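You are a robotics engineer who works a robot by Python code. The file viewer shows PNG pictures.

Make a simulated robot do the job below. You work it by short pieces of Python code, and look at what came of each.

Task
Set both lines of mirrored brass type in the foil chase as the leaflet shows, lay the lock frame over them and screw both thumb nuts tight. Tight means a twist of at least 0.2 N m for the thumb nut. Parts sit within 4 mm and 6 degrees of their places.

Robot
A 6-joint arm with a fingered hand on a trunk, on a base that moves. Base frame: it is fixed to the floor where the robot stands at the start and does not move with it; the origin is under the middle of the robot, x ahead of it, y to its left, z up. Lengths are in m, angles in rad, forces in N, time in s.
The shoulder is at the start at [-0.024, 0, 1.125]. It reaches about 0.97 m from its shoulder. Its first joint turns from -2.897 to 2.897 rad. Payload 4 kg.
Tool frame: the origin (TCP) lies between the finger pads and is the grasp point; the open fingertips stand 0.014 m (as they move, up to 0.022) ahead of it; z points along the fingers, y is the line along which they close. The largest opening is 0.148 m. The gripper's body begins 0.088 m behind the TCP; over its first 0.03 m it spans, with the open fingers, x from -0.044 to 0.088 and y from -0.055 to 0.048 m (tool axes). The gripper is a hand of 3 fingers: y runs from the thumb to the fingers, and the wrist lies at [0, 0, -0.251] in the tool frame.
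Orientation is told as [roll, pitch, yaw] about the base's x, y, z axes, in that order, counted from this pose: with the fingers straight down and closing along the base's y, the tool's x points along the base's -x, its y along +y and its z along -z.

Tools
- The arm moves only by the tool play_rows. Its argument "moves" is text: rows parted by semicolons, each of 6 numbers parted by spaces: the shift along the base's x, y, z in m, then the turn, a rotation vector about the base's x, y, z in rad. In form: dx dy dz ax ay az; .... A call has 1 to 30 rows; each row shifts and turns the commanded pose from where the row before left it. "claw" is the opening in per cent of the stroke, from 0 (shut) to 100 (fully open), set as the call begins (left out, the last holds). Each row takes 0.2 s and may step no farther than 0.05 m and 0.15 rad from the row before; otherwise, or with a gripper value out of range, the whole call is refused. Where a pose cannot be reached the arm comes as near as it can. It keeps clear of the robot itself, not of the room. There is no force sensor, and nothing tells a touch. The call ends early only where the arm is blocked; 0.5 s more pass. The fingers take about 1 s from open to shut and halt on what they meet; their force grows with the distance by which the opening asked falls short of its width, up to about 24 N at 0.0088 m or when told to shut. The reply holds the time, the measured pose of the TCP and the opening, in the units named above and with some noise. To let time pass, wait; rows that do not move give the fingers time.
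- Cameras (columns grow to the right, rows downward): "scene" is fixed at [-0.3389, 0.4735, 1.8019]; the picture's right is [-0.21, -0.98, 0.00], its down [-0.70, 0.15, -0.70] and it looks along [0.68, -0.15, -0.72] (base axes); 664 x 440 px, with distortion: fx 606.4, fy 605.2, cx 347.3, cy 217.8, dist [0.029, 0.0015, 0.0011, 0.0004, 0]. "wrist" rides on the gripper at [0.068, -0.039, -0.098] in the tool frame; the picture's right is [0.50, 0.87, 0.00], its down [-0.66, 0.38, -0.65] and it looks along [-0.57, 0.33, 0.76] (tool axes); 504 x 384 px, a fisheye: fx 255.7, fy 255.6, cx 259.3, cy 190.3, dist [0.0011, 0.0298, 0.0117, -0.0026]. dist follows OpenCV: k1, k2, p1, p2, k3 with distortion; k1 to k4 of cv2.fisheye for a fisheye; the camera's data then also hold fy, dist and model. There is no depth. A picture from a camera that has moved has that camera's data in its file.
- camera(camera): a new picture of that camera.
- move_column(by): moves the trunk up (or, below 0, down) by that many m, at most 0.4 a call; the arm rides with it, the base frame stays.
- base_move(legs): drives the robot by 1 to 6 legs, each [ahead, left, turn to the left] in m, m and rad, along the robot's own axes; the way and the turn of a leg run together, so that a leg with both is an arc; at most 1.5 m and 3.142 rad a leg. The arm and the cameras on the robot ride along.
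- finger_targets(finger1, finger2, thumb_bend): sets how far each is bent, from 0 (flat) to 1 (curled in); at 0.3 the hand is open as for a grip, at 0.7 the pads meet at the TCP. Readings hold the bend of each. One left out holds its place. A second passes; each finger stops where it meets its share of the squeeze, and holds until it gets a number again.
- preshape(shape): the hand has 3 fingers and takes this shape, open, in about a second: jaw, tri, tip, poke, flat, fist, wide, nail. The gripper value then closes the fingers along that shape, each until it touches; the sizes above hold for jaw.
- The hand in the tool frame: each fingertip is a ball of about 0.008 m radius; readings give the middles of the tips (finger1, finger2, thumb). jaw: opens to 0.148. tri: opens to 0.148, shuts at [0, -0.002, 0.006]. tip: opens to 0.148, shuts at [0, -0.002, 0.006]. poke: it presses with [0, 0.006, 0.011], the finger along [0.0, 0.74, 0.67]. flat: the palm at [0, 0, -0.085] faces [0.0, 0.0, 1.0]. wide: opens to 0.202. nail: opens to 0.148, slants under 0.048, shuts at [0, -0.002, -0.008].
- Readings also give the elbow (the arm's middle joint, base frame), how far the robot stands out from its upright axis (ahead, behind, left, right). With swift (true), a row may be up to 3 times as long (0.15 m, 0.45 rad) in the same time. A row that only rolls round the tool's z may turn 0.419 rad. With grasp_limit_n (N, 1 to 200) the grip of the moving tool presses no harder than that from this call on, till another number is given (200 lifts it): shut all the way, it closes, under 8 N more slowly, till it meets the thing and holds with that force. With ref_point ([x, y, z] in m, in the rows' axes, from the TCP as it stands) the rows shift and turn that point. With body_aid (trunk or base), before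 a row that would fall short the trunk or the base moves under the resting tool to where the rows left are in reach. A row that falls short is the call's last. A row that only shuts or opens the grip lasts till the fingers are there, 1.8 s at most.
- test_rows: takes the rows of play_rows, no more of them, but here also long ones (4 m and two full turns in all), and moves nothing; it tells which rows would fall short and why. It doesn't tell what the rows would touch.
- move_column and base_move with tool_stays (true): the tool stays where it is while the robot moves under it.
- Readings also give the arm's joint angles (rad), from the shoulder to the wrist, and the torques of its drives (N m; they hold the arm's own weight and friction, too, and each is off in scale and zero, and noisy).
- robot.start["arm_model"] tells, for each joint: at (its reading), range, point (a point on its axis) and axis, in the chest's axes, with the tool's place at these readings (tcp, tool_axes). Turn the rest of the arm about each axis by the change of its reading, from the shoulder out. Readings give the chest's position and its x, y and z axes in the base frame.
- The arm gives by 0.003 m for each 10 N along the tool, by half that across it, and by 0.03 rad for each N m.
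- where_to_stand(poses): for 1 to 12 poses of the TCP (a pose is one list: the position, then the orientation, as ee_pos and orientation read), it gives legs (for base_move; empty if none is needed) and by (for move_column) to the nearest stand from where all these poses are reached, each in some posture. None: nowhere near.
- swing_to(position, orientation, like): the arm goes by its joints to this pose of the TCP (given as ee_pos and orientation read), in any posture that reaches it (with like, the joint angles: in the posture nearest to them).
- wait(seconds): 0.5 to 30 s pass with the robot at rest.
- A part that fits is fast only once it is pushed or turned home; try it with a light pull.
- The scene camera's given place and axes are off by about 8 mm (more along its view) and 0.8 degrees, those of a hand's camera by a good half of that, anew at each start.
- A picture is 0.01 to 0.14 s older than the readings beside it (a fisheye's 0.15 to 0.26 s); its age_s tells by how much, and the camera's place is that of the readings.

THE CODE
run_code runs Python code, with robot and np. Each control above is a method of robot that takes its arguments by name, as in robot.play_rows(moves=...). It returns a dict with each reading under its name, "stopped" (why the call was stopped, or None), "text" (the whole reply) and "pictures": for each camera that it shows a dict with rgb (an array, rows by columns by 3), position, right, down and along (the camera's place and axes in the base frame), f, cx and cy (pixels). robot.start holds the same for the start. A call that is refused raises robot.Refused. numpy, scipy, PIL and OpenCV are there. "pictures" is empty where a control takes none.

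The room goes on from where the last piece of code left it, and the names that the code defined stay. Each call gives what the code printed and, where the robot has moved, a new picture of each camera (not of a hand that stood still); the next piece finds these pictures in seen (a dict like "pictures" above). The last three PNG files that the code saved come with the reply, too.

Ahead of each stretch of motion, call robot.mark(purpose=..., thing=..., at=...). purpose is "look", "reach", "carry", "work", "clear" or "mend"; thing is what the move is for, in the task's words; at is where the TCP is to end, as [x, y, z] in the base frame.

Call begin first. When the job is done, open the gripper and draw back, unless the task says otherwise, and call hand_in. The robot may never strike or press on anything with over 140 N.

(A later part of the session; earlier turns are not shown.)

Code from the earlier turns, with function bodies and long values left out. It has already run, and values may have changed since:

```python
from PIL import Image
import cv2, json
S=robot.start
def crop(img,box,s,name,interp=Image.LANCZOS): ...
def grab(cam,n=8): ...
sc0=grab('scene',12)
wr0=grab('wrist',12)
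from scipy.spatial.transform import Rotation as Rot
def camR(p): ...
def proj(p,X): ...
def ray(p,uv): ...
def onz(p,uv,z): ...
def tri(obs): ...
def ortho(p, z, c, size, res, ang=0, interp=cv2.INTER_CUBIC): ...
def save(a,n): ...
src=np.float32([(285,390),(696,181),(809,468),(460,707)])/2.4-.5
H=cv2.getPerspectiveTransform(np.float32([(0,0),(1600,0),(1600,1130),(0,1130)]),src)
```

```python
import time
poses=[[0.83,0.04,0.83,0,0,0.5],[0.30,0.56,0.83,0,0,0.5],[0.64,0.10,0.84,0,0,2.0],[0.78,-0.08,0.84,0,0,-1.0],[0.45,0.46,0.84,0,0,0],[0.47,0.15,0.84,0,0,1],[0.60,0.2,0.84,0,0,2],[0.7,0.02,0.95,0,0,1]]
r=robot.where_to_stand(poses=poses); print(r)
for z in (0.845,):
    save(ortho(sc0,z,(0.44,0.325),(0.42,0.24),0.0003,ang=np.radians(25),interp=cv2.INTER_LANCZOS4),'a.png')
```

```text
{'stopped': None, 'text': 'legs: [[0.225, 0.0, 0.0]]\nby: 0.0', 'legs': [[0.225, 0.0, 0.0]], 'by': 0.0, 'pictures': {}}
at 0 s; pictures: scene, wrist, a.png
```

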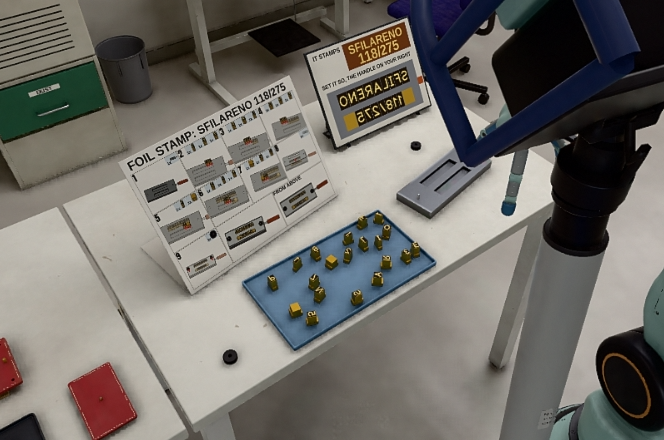

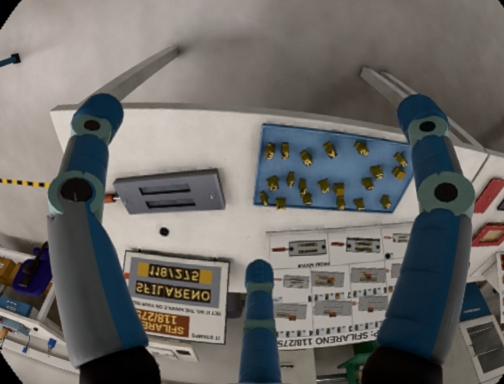

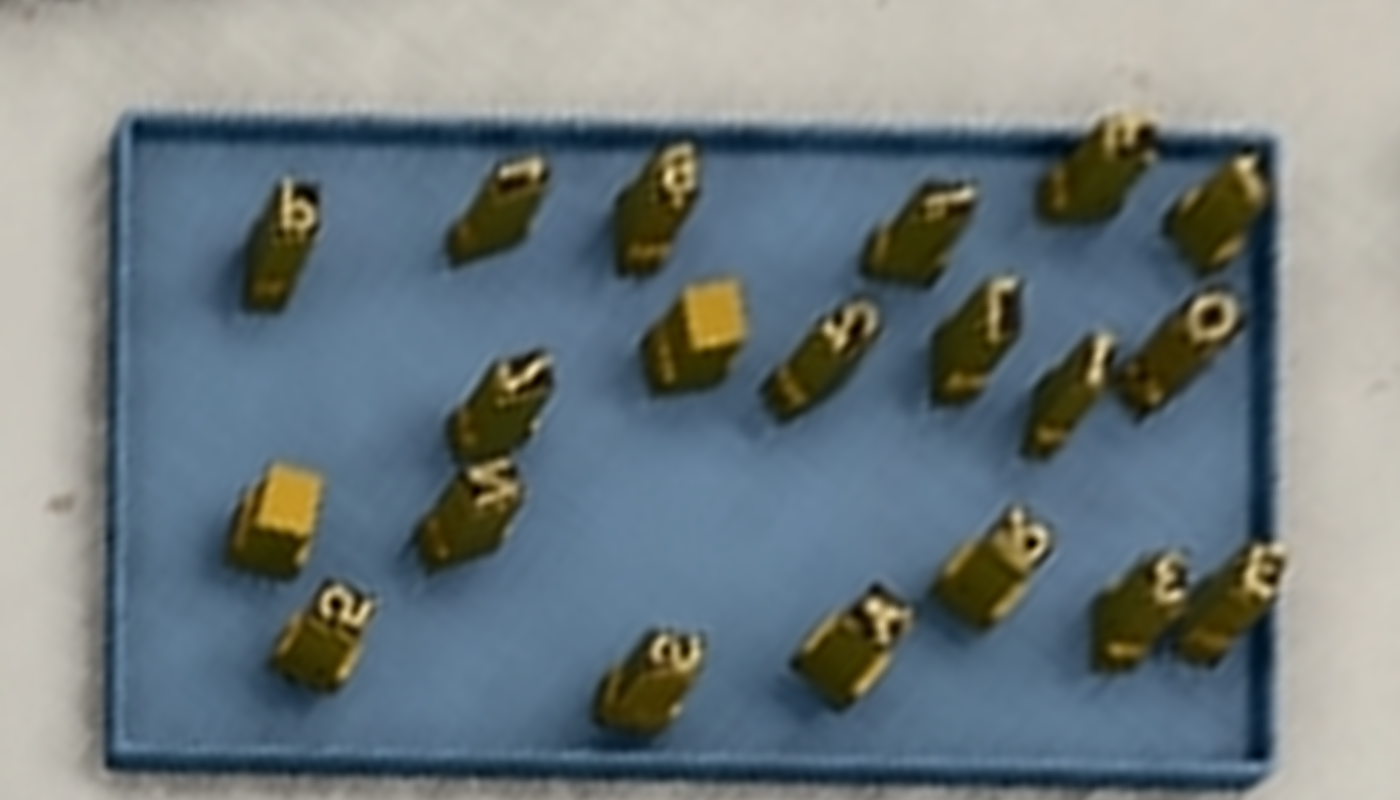

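```python
def leg(dx,dy,th):
    s=np.sinc(th/2/np.pi); c,n=np.cos(th/2),np.sin(th/2)
    return [float((c*dx+n*dy)/s),float((-n*dx+c*dy)/s),float(th)]
robot.mark(purpose='reach',thing='brass type in the tray',at=[0.50,0.21,1.15])
r=robot.base_move(legs=[leg(0.21,0.02,0.44)]); print(r['text'])
LOG=[]
def snap(tag,n=8,scene=False):
    r=robot.camera(camera='wrist')
    p=grab('wrist',n); p['tag']=tag; LOG.append(p); return p
w1=snap('afterbase',12); sc1=grab('scene',4)
print(w1['position'],w1['right'],w1['down'],w1['along'])
crop(w1['rgb'],(0,0,504,384),3,'a.png')
```

```text
clock: 2.0
ee_pos: [0.5, 0.2064, 1.1506]
orientation: [0.001, -0.001, 0.437]
width: 0.1477
shape: jaw
bend: [0.3, 0.3, 0.3]
fingertips: [[0.0718, 0.0411, 0.0062], [-0.0707, 0.0409, 0.0066], [0.0001, -0.0821, 0.0064]]
joint angles: [-0.14, -0.136, 0.0, 1.974, -0.019, 1.173, -1.426]
joint torques: [-0.84, -8.57, -0.16, -6.27, 0.02, 0.0, -0.02]
elbow: [0.2191, 0.0252, 1.4966]
trunk travel left (down, up): [-0.275, 0.042]
robot x, y, heading: [0.2105, 0.0204, 0.437]
stands out: [0.426, 0.277, 0.34, 0.26]
chest position: [0.1605, -0.0024, 1.1285]
chest axes: [[0.8977, 0.4201, -0.1328], [-0.4239, 0.9057, 0.0001], [0.1203, 0.0562, 0.9911]]
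[0.4539 0.1417 1.2477] [-8.202e-01  5.721e-01  3.000e-04] [0.4329 0.6204 0.6539] [ 0.3739  0.5364 -0.7566]
at 2 s; pictures: scene, wrist, a.png
```

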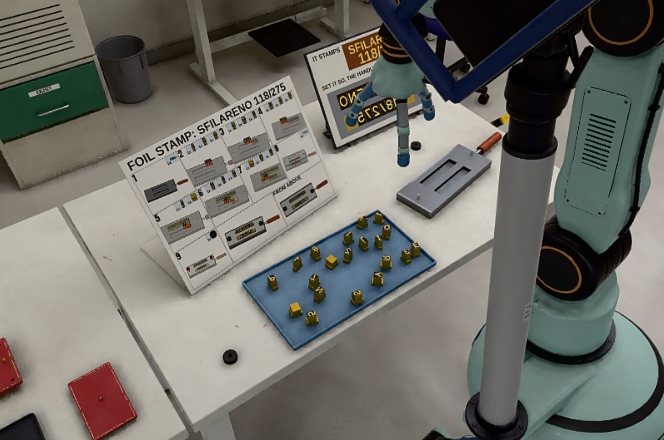

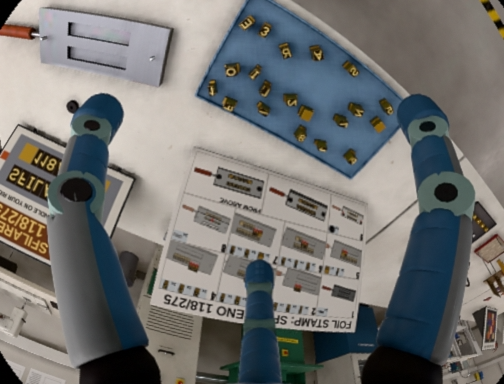

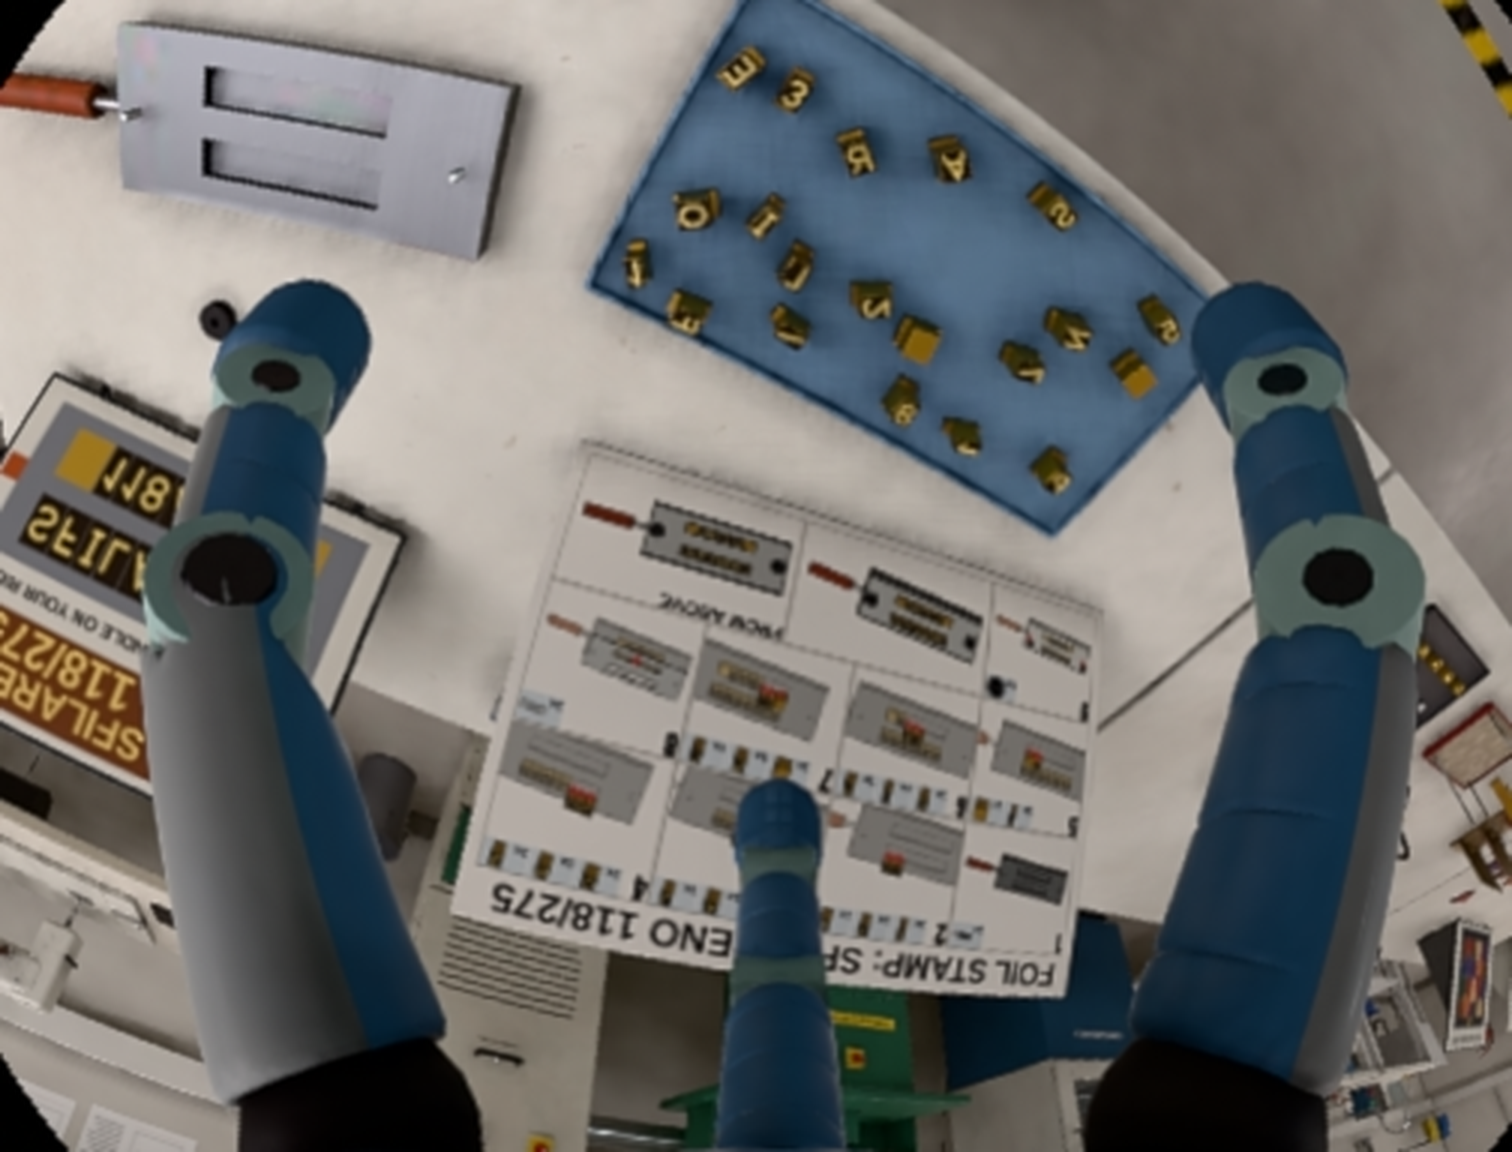

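```python
crop(w1['rgb'],(130,190,210,270),12,'a.png')
print(onz(w1,(495/3,705/3),0.815))
print(onz(w1,(480/3,735/3),0.815),onz(w1,(350/3,685/3),0.815),onz(w1,(1100/3,912/3),0.815))
crop(sc1['rgb'],(330,20,530,230),6,'b.png')
save(ortho(w1,0.815,(0.7,0.25),(1.4,1.0),0.001,ang=np.radians(25)),'c.png')
```

```text
[0.98086087 0.43304235 0.815     ]
[1.03384379 0.45594281 0.815     ] [1.09528576 0.3300507  0.815     ] [0.65849217 1.28644359 0.815     ]
at 2 s; pictures: a.png, b.png, c.png
```

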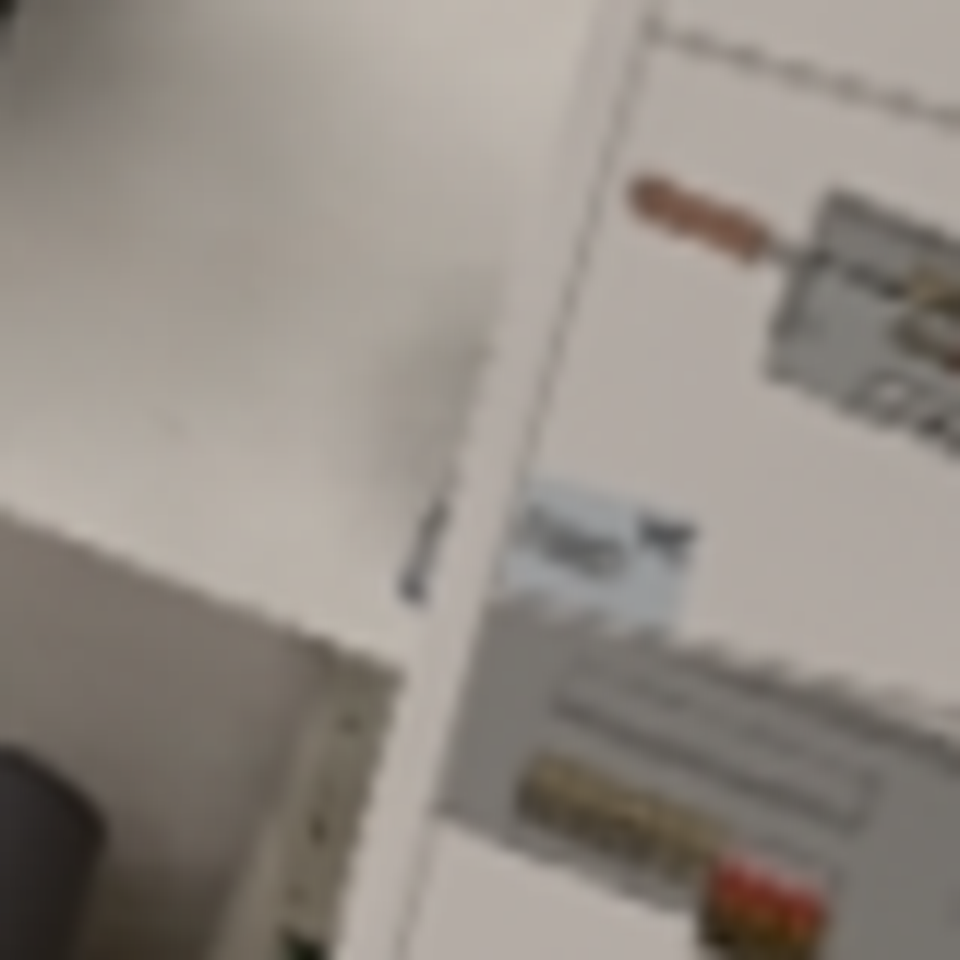

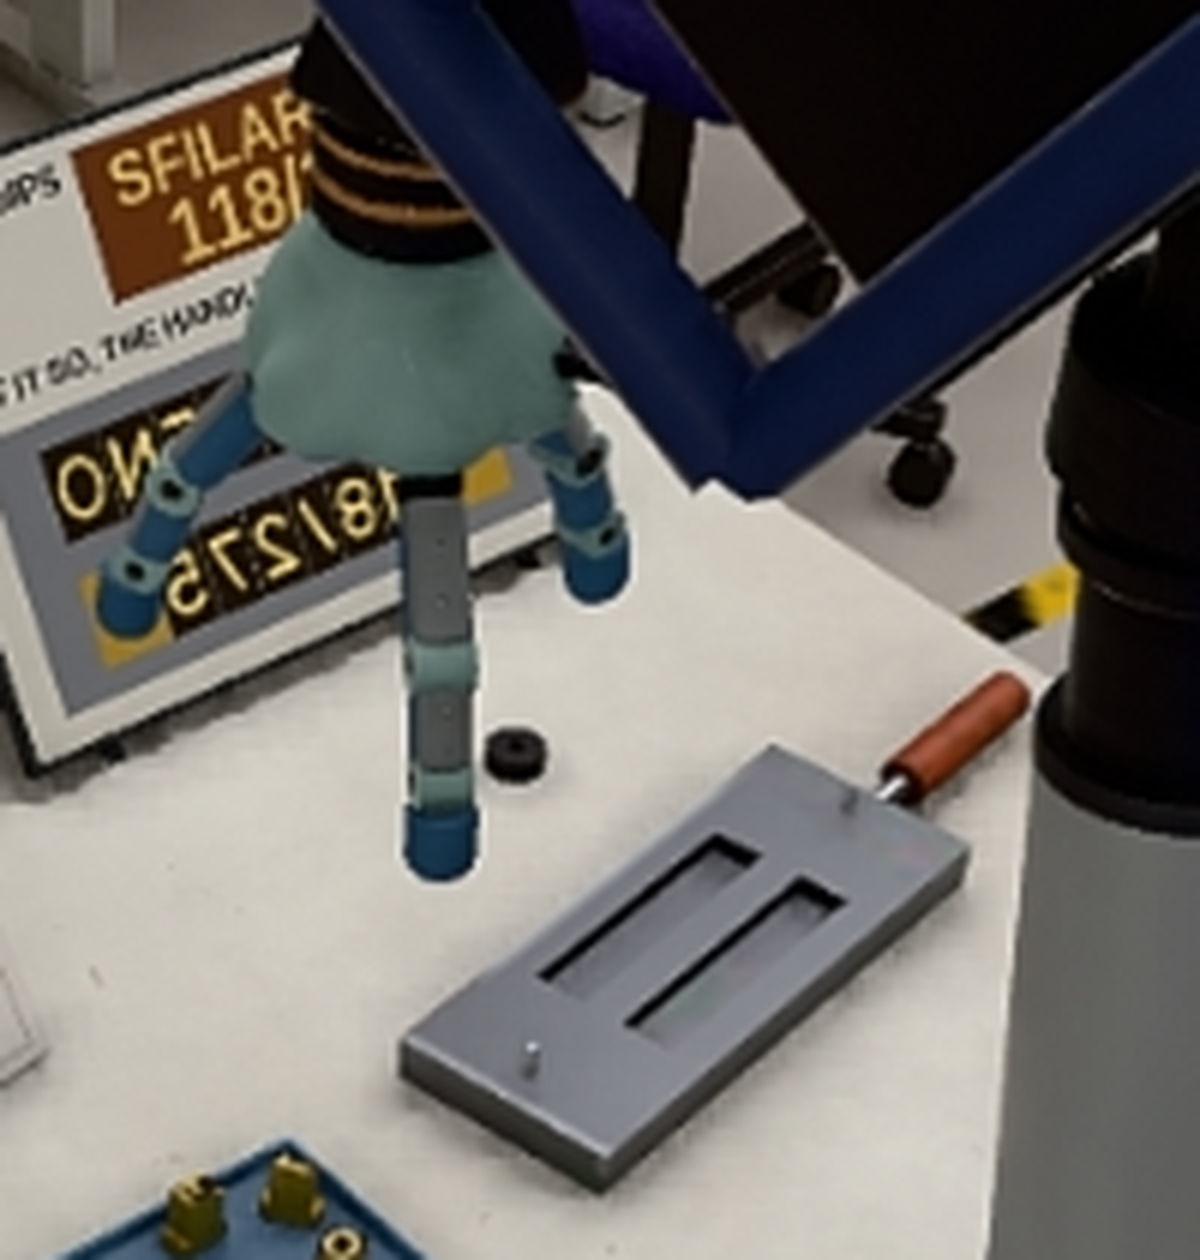

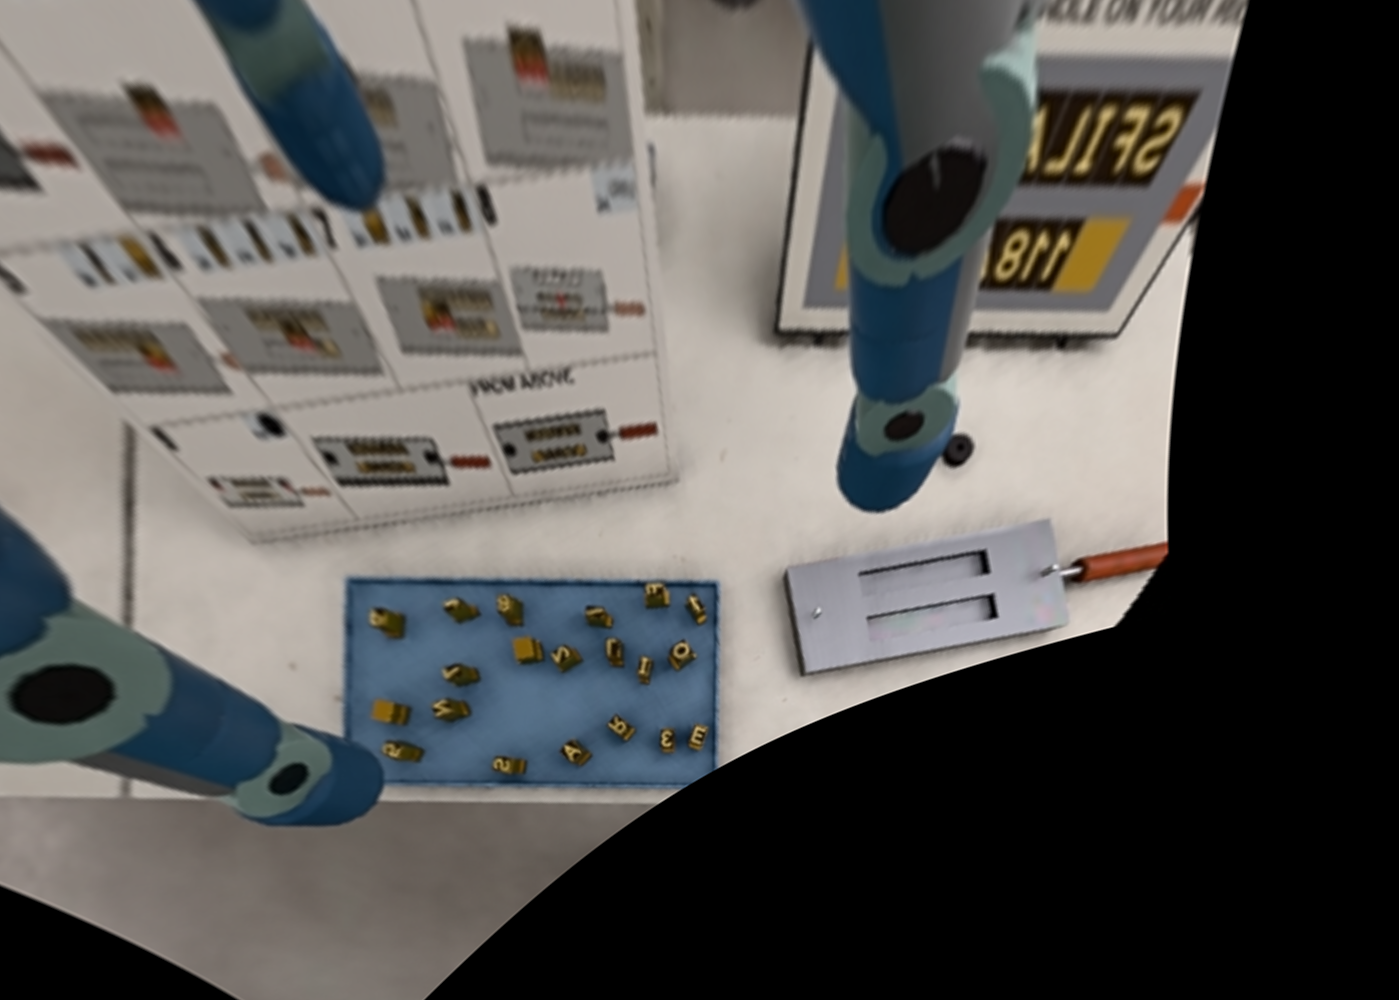

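```python
robot.mark(purpose='reach',thing='brass type S',at=[0.50,0.21,1.15])
r=robot.finger_targets(finger1=0.58,finger2=0.1,thumb_bend=0.58); print(r['text'])
w2=snap('pinchshape',12); sc2=grab('scene',4)
crop(w2['rgb'],(0,0,504,384),3,'a.png')
crop(sc2['rgb'],(330,20,480,190),7,'b.png')
```

```text
clock: 3.3
ee_pos: [0.4997, 0.2063, 1.1507]
orientation: [0.001, -0.001, 0.437]
width: 0.0601
shape: fingers
bend: [0.51, 0.1, 0.37]
fingertips: [[0.0351, 0.0212, 0.0094], [-0.0916, 0.052, -0.0068], [-0.0001, -0.0441, 0.0114]]
joint angles: [-0.14, -0.136, 0.0, 1.974, -0.019, 1.173, -1.426]
joint torques: [-0.98, -8.67, -0.17, -6.55, -0.04, 0.0, -0.01]
elbow: [0.223, 0.0246, 1.5015]
trunk travel left (down, up): [-0.275, 0.042]
robot x, y, heading: [0.2109, 0.0205, 0.437]
stands out: [0.447, 0.278, 0.34, 0.26]
chest position: [0.1603, -0.0025, 1.1284]
chest axes: [[0.8976, 0.4205, -0.1322], [-0.4242, 0.9056, 0.0], [0.1197, 0.0561, 0.9912]]
at 3 s; pictures: scene, wrist, a.png, b.png
```

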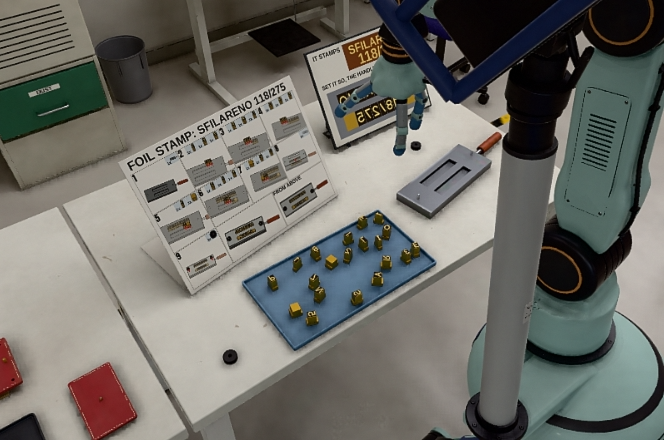

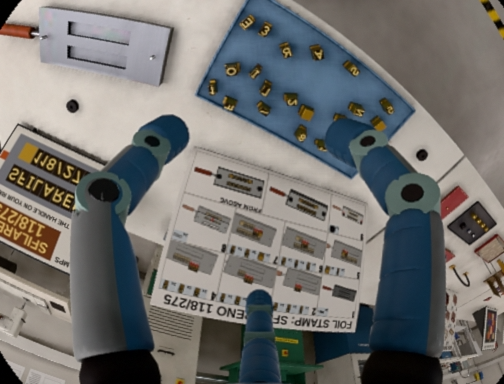

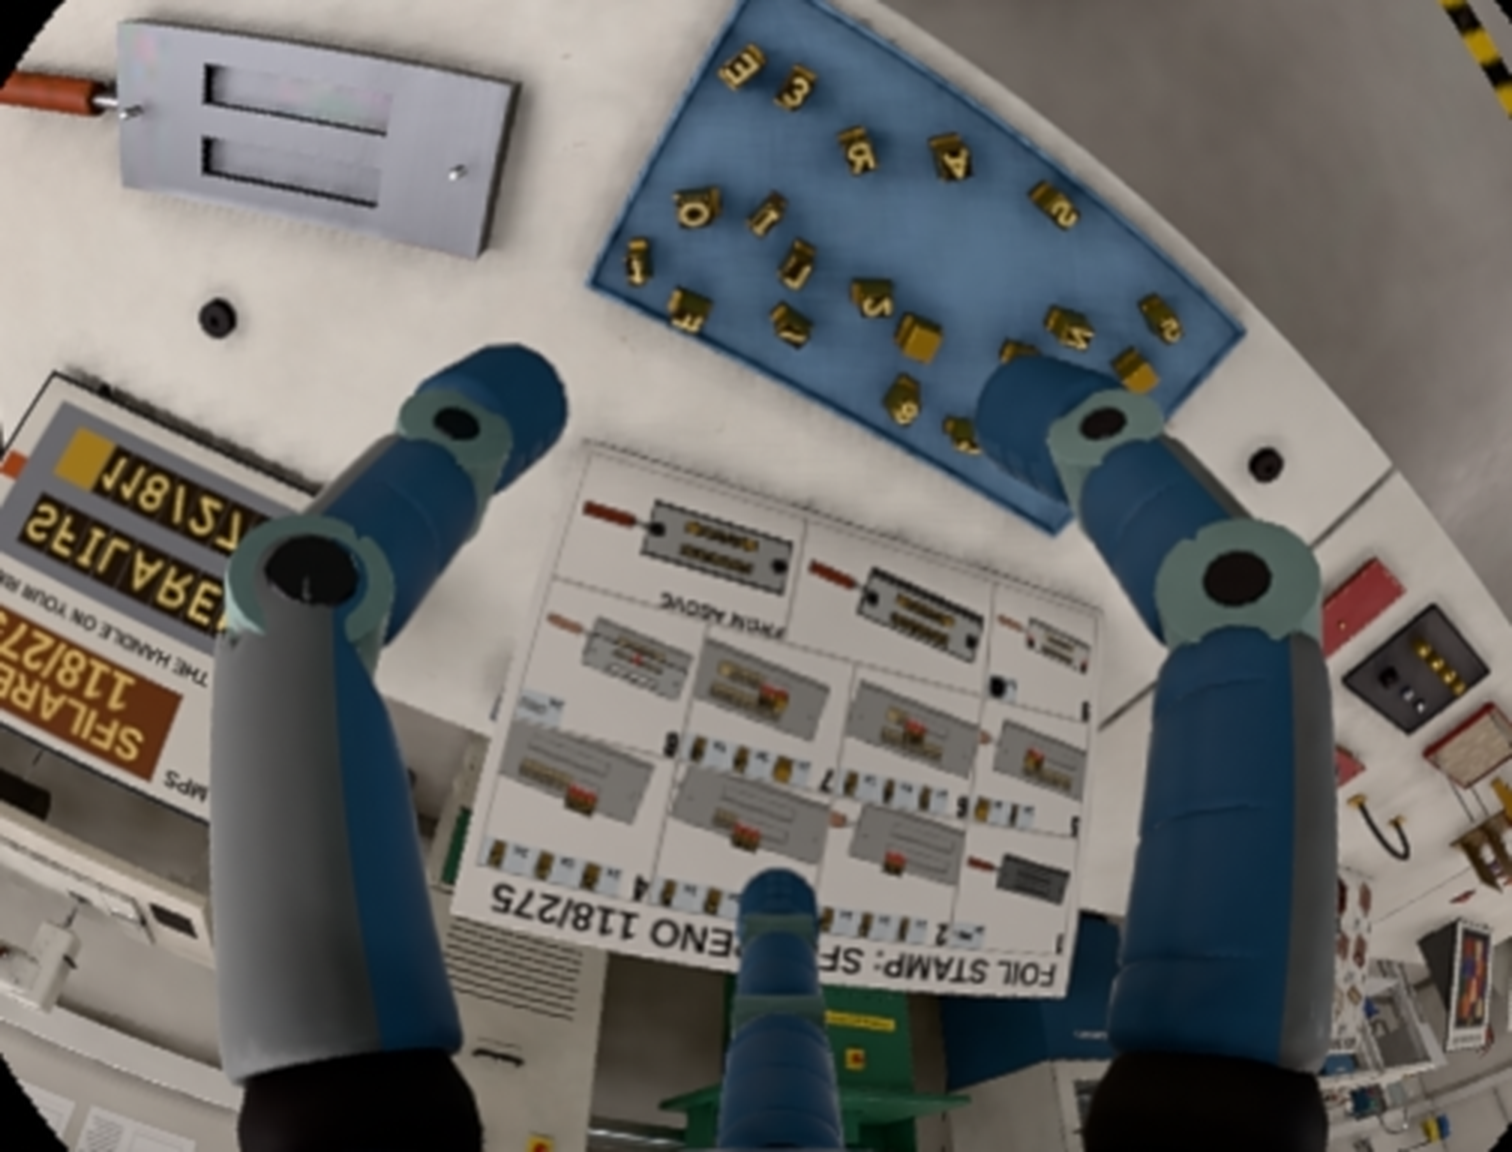

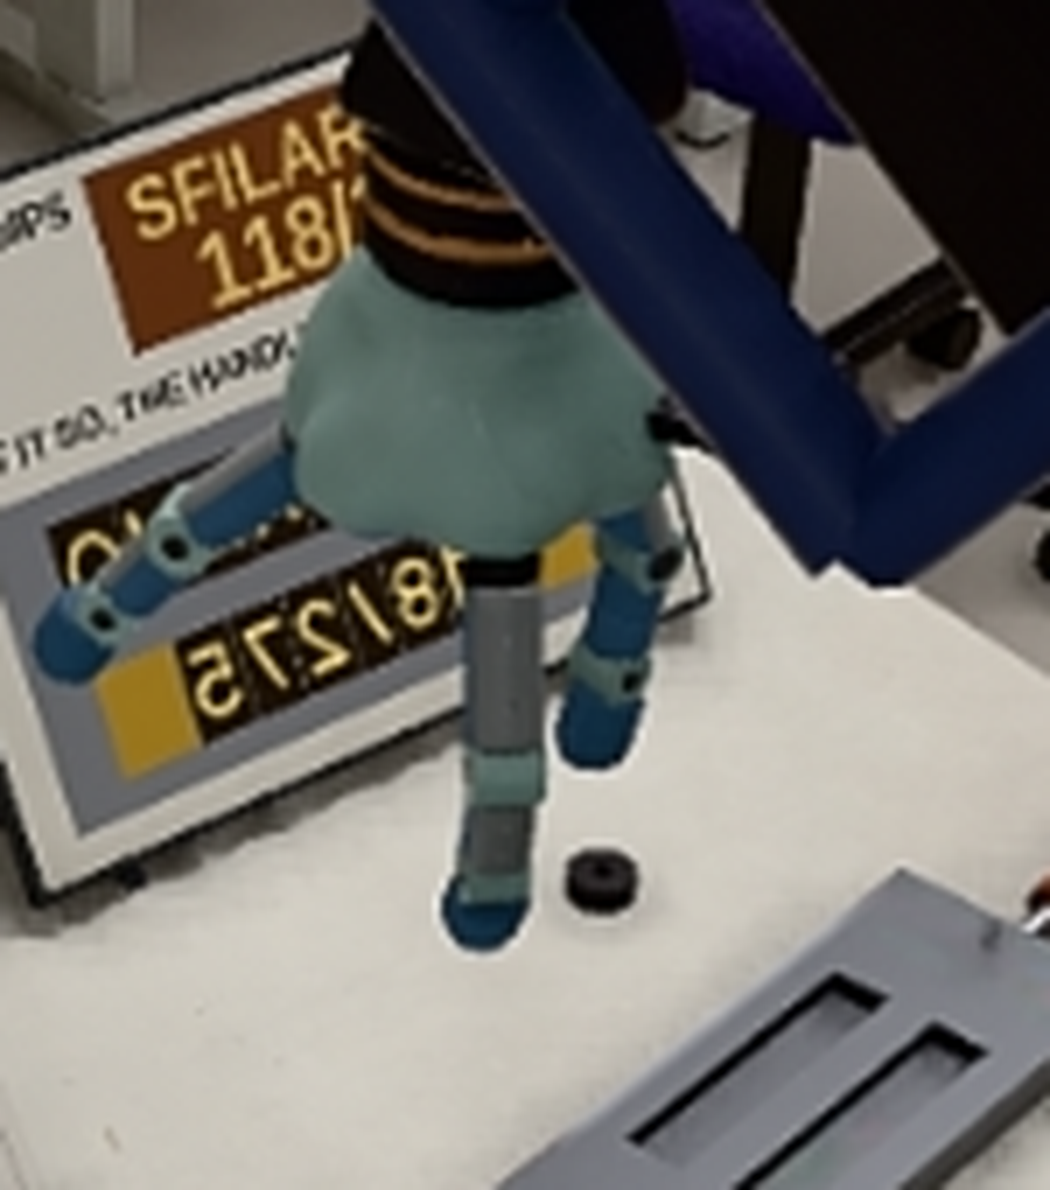

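```python
r=robot.wait(seconds=0.5); print(r['text'])
r=robot.camera(camera='wrist'); print(r.keys())
crop(w2['rgb'],(60,100,260,260),7,'a.png')
```

```text
clock: 3.8
ee_pos: [0.4997, 0.2063, 1.1507]
orientation: [0.001, -0.001, 0.437]
width: 0.0424
shape: fingers
bend: [0.57, 0.1, 0.57]
fingertips: [[0.0284, 0.016, 0.0071], [-0.0916, 0.052, -0.0068], [-0.0003, -0.0337, 0.007]]
joint angles: [-0.14, -0.136, 0.0, 1.974, -0.019, 1.173, -1.426]
joint torques: [-1.06, -8.63, -0.16, -6.54, -0.03, -0.01, -0.02]
elbow: [0.223, 0.0246, 1.5015]
trunk travel left (down, up): [-0.275, 0.042]
robot x, y, heading: [0.2109, 0.0205, 0.437]
stands out: [0.447, 0.278, 0.34, 0.26]
chest position: [0.1603, -0.0025, 1.1284]
chest axes: [[0.8976, 0.4205, -0.1322], [-0.4242, 0.9056, 0.0], [0.1197, 0.0561, 0.9912]]
dict_keys(['stopped', 'text', 'taken', 'pictures'])
at 4 s; pictures: scene, wrist, a.png
```

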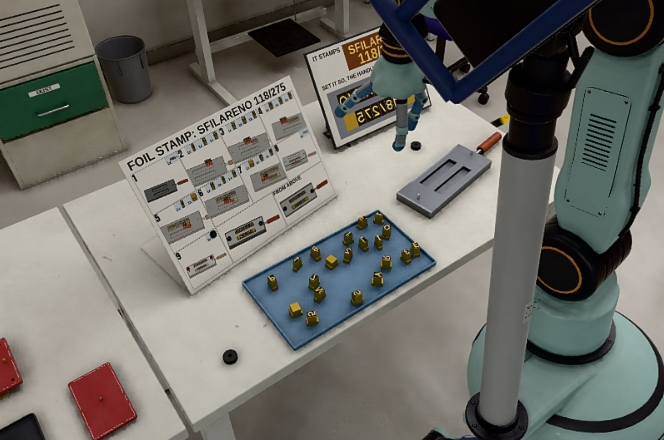

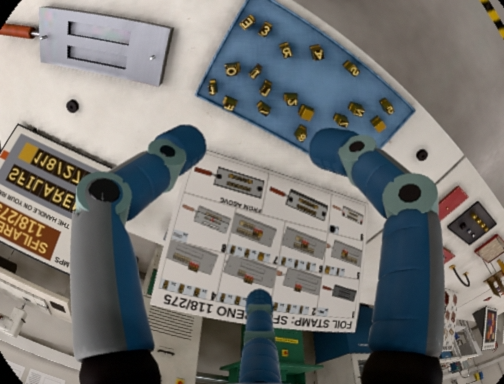

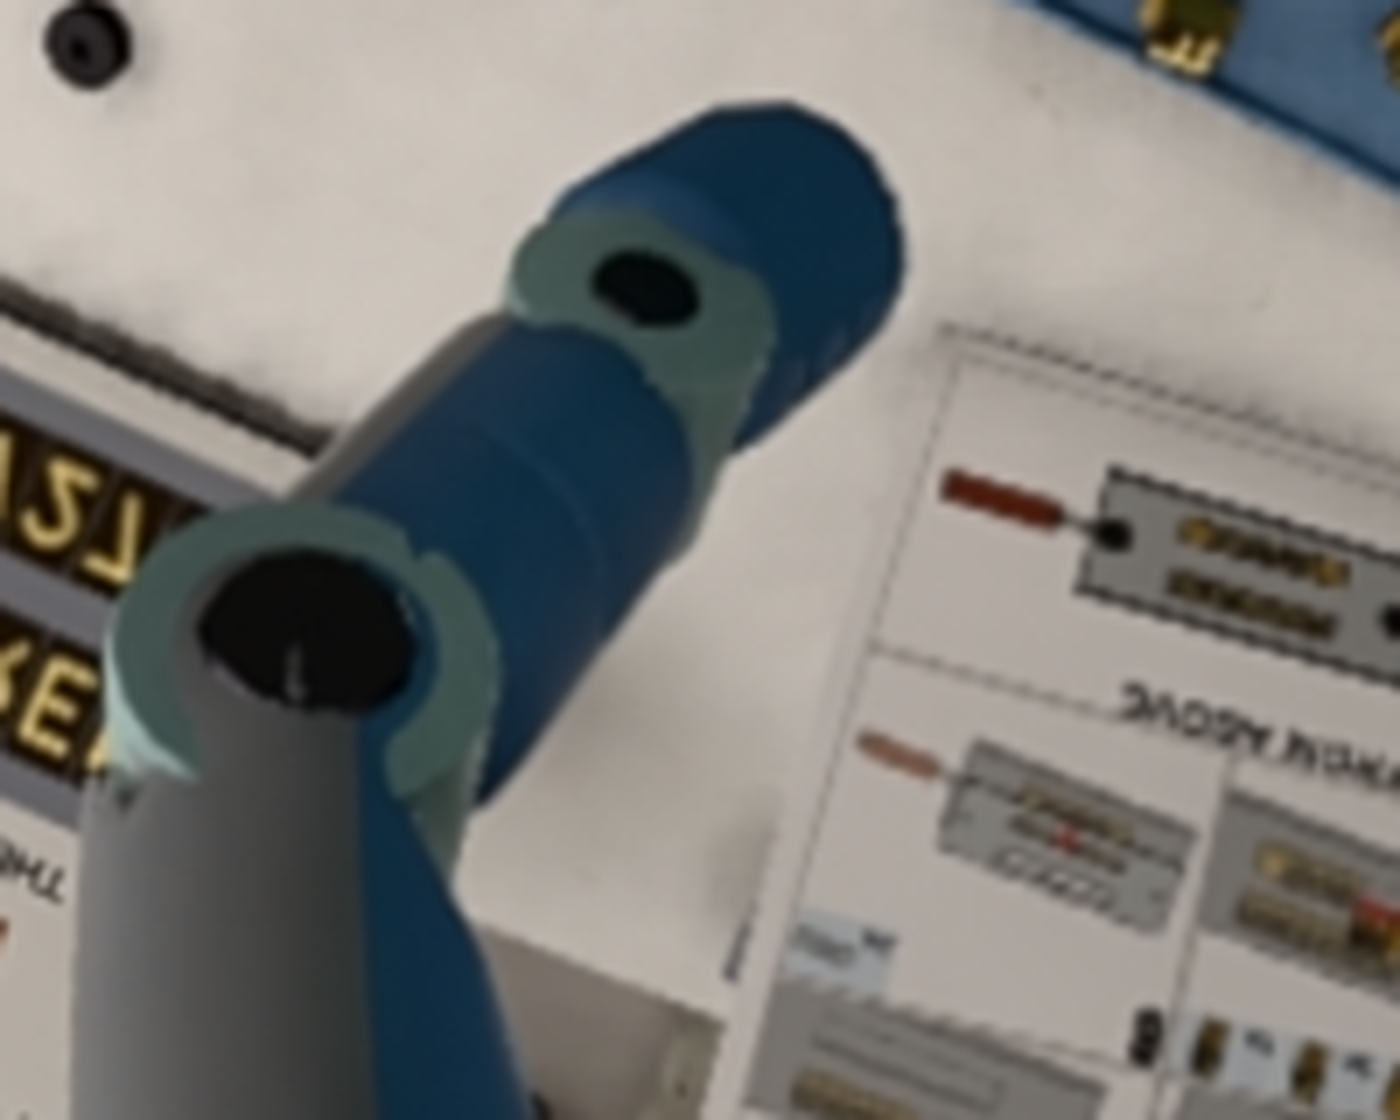

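```python
STATE=robot.start
def toolR(o):
    return Rot.from_euler('xyz',o).as_matrix()@np.diag([-1,1,-1])
w3=snap('pinchshape2',12)
Rt=toolR([0.001,-0.001,0.437]); pt=np.array([0.4997,0.2063,1.1507])
print(Rt.T@(w3['position']-pt), (camR(w3)@Rt).round(4))
Rt0=toolR(S['orientation']); print(Rt0.T@(S['pictures']['wrist']['position']-S['ee_pos']), (camR(S['pictures']['wrist'])@Rt0).round(4))
CT=dict(w3); Rc=camR(w3)@Rt
CT['position']=Rt.T@(w3['position']-pt); CT['right'],CT['down'],CT['along']=Rc
def onplane(p,uv,n,d0):
    d=ray(p,uv)[0]; n=np.array(n); t=(d0-n@p['position'])/(n@d); return p['position']+t*d
for name,pts in [('open',[(229/3,570/3),(276/3,376/3)]),('mid',[(311/3,571/3),(456/3,423/3)]),('now',[(99.5,189.5),(169.5,150.5)])]:
    print(name,[onplane(CT,np.array(q)-.5,(1,0,0),0.009).round(4) for q in pts])
for t in [[0.0284, 0.016, 0.0071], [-0.0916, 0.052, -0.0068], [-0.0003, -0.0337, 0.007]]:
    print(proj(CT,t), 255.7*0.008/np.linalg.norm(t-CT['position']))
im=cv2.resize(w3['rgb'],None,fx=4,fy=4,interpolation=cv2.INTER_CUBIC)
def sphere_outline(p,c,r,n=60):
    c=np.array(c); d=c-p['position']; L=np.linalg.norm(d); d/=L
    e1=np.cross(d,[0.3,0.5,0.1]); e1/=np.linalg.norm(e1); e2=np.cross(d,e1)
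    t=np.linspace(0,2*np.pi,n); s=r/L
    return proj(p,p['position']+d*np.sqrt(1-s*s)+s*(np.outer(np.cos(t),e1)+np.outer(np.sin(t),e2)))
def poly(im,uv,s,col,off=(0,0),closed=False):
    cv2.polylines(im,[np.round(((np.array(uv)-off)+.5)*s*16-8).astype(np.int32)],closed,col,1,cv2.LINE_AA,4)
for t in [[0.0284, 0.016, 0.0071], [-0.0916, 0.052, -0.0068], [-0.0003, -0.0337, 0.007]]:
    poly(im,sphere_outline(CT,t,0.008),4,(255,0,0))
save(im[400:1400,250:1800],'a.png')
```

```text
[ 0.06914379 -0.03896974 -0.09720821] [[ 5.014e-01  8.652e-01  5.000e-04]
 [-6.550e-01  3.799e-01 -6.532e-01]
 [-5.653e-01  3.272e-01  7.572e-01]]
[ 0.06948213 -0.04026213 -0.09880984] [[ 5.002e-01  8.659e-01  4.000e-04]
 [-6.559e-01  3.791e-01 -6.528e-01]
 [-5.654e-01  3.263e-01  7.576e-01]]
open [array([ 0.009 , -0.0643, -0.0513]), array([ 0.009 , -0.0759, -0.0213])]
mid [array([ 0.009 , -0.0571, -0.0472]), array([ 0.009 , -0.0523, -0.0152])]
now [array([ 0.009 , -0.0584, -0.0476]), array([ 0.009 , -0.0443, -0.0163])]
[315.74967922 147.62046908] 16.39792781004667
[256.94522006 293.6155322 ] 9.947493586572671
[196.74174179 147.70366297] 16.32069666129703
at 4 s; pictures: a.png
```

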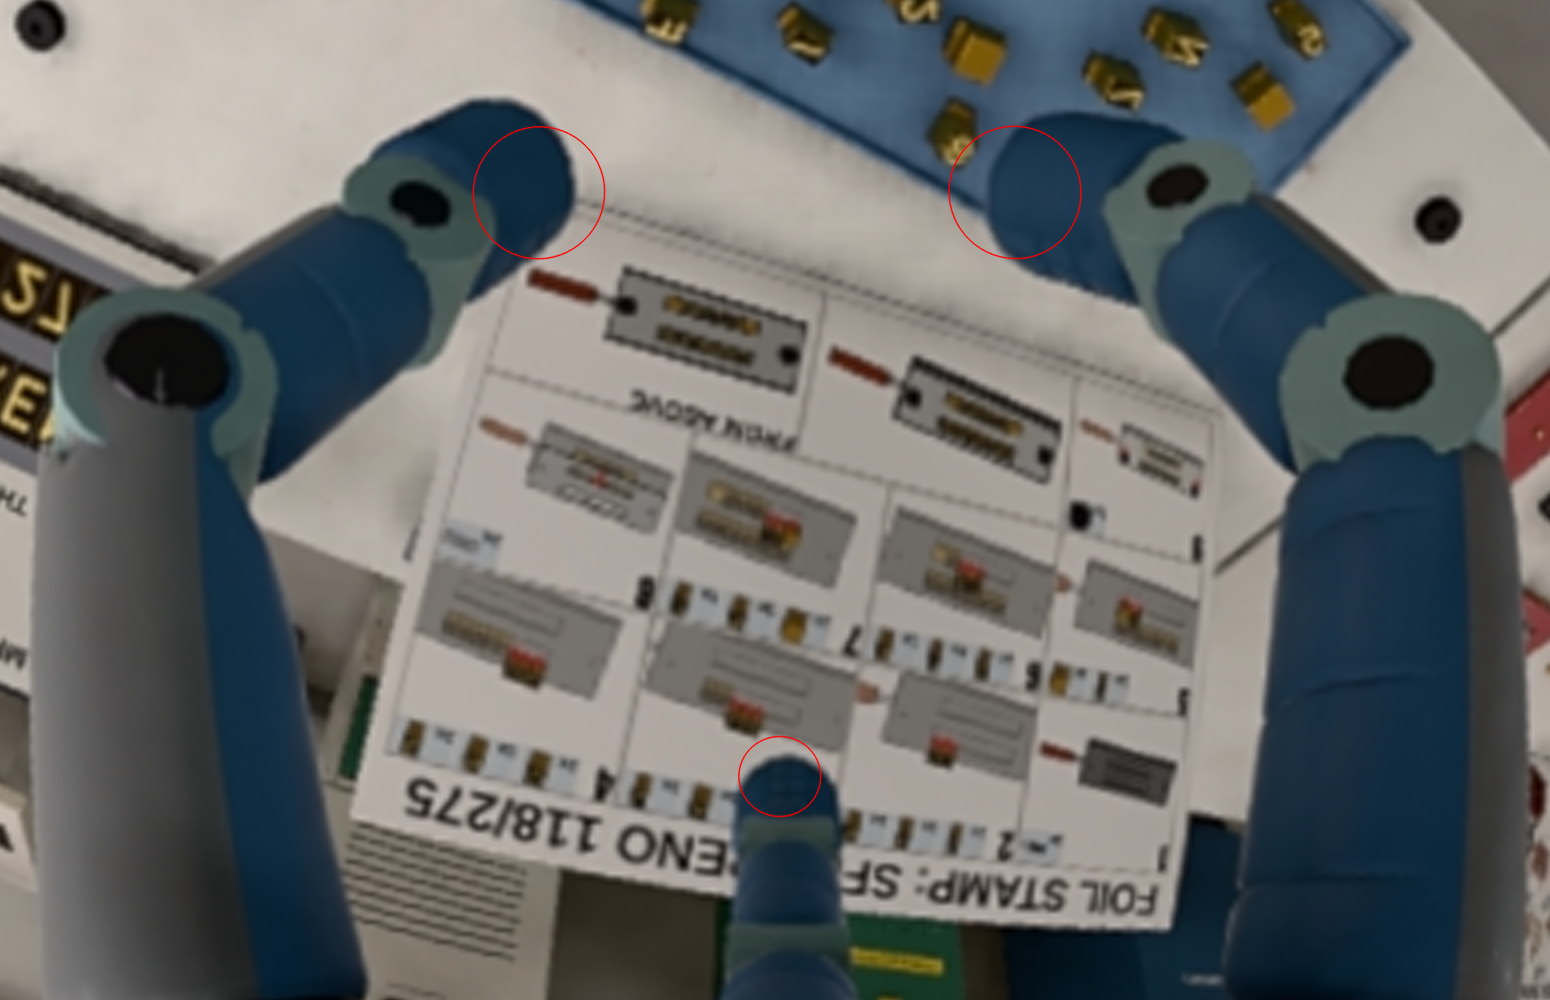

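```python
ST={}
def upd(r):
    if 'ee_pos' in r: ST.update({k:v for k,v in r.items() if k not in('pictures','text')})
    return r
upd(robot.start); ST.update(ee_pos=[0.4997,0.2063,1.1507],orientation=[0.001,-0.001,0.437],fingertips=[[0.0284,0.016,0.0071],[-0.0916,0.052,-0.0068],[-0.0003,-0.0337,0.007]])
wr0['tp']=np.array(S['ee_pos']); wr0['to']=np.array(S['orientation'])
w1['tp']=np.array([0.5,0.2064,1.1506]); w1['to']=np.array([0.001,-0.001,0.437])
w3['tp']=np.array([0.4997,0.2063,1.1507]); w3['to']=np.array([0.001,-0.001,0.437])
YAW=[0.437]   # unwrapped yaw
def snap(tag,n=8):
    p=grab('wrist',n); p['tag']=tag; p['tp']=np.array(ST['ee_pos']); p['to']=np.array(ST['orientation']); p['tips']=np.array(ST['fingertips']); del p['all']; LOG.append(p); return p
def wrap(a): return (a+np.pi)%(2*np.pi)-np.pi
def curyaw():
    y=ST['orientation'][2]; YAW[0]=YAW[0]+wrap(y-YAW[0]); return YAW[0]
def plan(wps,vmax=0.045,wmax=0.14,rnd=0.03,tilt=None,start=None):
    # wps: [x,y,z,yaw(unwrapped)] ; rounded corners, eased ends
    P=np.array([(list(ST['ee_pos'])+[curyaw()]) if start is None else list(start)]+[list(w) for w in wps],float)
    sc_=np.array([1/vmax]*3+[1/wmax])
    pts=[P[0]]
    for i in range(1,len(P)-1):
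        a,b,c=P[i-1],P[i],P[i+1]
        la=max(np.linalg.norm((a-b)[:3]),1e-6); lc=max(np.linalg.norm((c-b)[:3]),1e-6)
        p0=b+(a-b)*min(0.5,rnd/la); p1=b+(c-b)*min(0.5,rnd/lc)
        for t in np.linspace(0,1,12): pts.append((1-t)**2*p0+2*t*(1-t)*b+t*t*p1)
    pts.append(P[-1]); pts=np.array(pts)
    d=np.diff(pts,axis=0)*sc_; seg=np.maximum(np.linalg.norm(d[:,:3],axis=1),abs(d[:,3]))+1e-9
    s=np.r_[0,np.cumsum(seg)]; L=s[-1]
    n=max(1,int(np.ceil(L+ (1.4 if L>1 else 0.5))))
    w=np.ones(n)
    if n>=4: w[0]=w[-1]=0.5; w[-1]=0.35; w[-2]=0.75
    elif n>=2: w[-1]=0.6
    ss=np.r_[0,np.cumsum(w)]/w.sum()*L
    return np.stack([np.interp(ss,s,pts[:,k]) for k in range(4)],1)
def rows_of(Q,level=True,tilt=(0,0)):
    o=ST['orientation']; n=len(Q)-1; rows=[]
    Rs=[Rot.from_euler('xyz',[(o[0]*(1-i/n)+tilt[0]*i/n) if level else o[0],(o[1]*(1-i/n)+tilt[1]*i/n) if level else o[1],Q[i,3]]) for i in range(n+1)]
    for i in range(n):
        rows.append(np.r_[Q[i+1,:3]-Q[i,:3],(Rs[i+1]*Rs[i].inv()).as_rotvec()])
    return rows
def txt(rows): return '; '.join(' '.join('%.5f'%v for v in r) for r in rows)
def show(r): print('t',r['clock'],'pos',r['ee_pos'],'ori',r['orientation'],'bend',r['bend'],'tips',r['fingertips'],'q',r['joint angles'],'STOP' if r['stopped'] else '',r['stopped'] or '')
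def go(wps,vmax=0.045,wmax=0.14,rnd=0.03,level=True,tilt=(0,0),test=True,**kw):
    Q=plan(wps,vmax,wmax,rnd); rows=rows_of(Q,level,tilt)
    for i in range(0,len(rows),30):
        r=robot.play_rows(moves=txt(rows[i:i+30]),**kw); upd(r)
        if r['stopped']: break
    YAW[0]=Q[-1,3]; show(r); print('   err mm',((np.array(r['ee_pos'])-Q[-1,:3])*1000).round(1),'yaw',round(np.degrees(wrap(r['orientation'][2]-Q[-1,3])),2))
    return r
def test(wps,**kw):
    Q=plan(wps,**kw); rows=rows_of(Q); r=robot.test_rows(moves=txt(rows[:30])); print(len(rows),r['text']); return r
X,res=tri([(wr0,(np.array((595,565))/7+(240,110))-.5),(w1,np.array((875,305))/3-.5)]); print(X,res)
print(onz(w1,np.array((875,305))/3-.5,0.845))
test([[0.515,0.31,0.93,np.radians(47)]])
```

```text
[0.49663409 0.29158336 0.85862406] [array([0.2, 0. ]), array([-0.3, -0.1])]
[0.49786777 0.29724611 0.845     ]
7 every row is in reach
fingertips at the last pose, as now bent (base frame): [[0.485, 0.3, 0.924], [0.539, 0.412, 0.937], [0.54, 0.287, 0.923]]
at 4 s; pictures: scene, wrist
```

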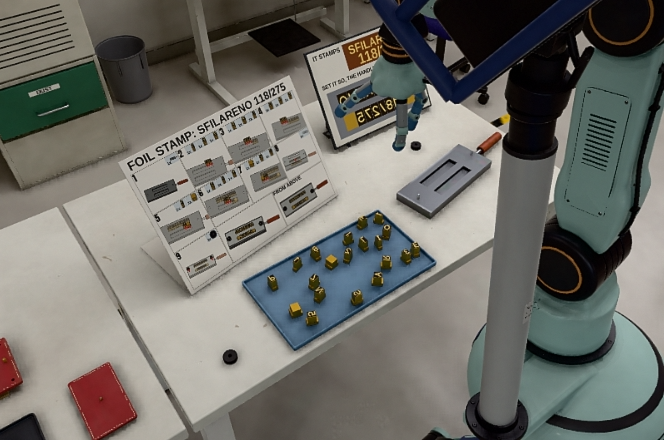

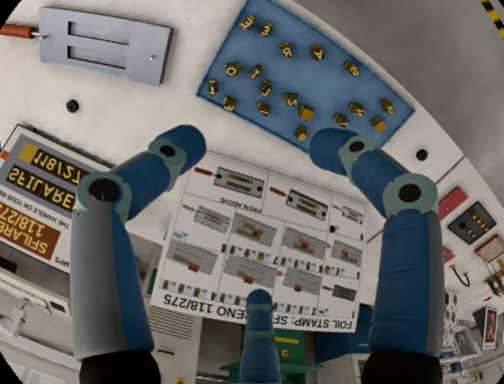

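```python
robot.mark(purpose='reach',thing='brass type S',at=[0.499,0.302,0.865])
r=go([[0.499,0.302,0.97,np.radians(47)]])
w4=snap('overS1',12); sc4=grab('scene',3)
crop(w4['rgb'],(0,0,504,384),3,'a.png')
save(ortho(w4,0.858,(0.46,0.31),(0.42,0.26),0.0003,ang=np.radians(25),interp=cv2.INTER_LANCZOS4),'b.png')
```

```text
t 5.5 pos [0.5003, 0.3044, 0.9693] ori [-0.002, 0.004, 0.821] bend [0.57, 0.1, 0.57] tips [[0.0279, 0.0163, 0.0061], [-0.0916, 0.052, -0.0068], [-0.0006, -0.0324, 0.0059]] q [-0.332, 0.262, 0.0, 2.046, -0.07, 0.714, -1.573]  
   err mm [ 1.3  2.4 -0.7] yaw 0.04
at 5 s; pictures: scene, wrist, a.png, b.png
```

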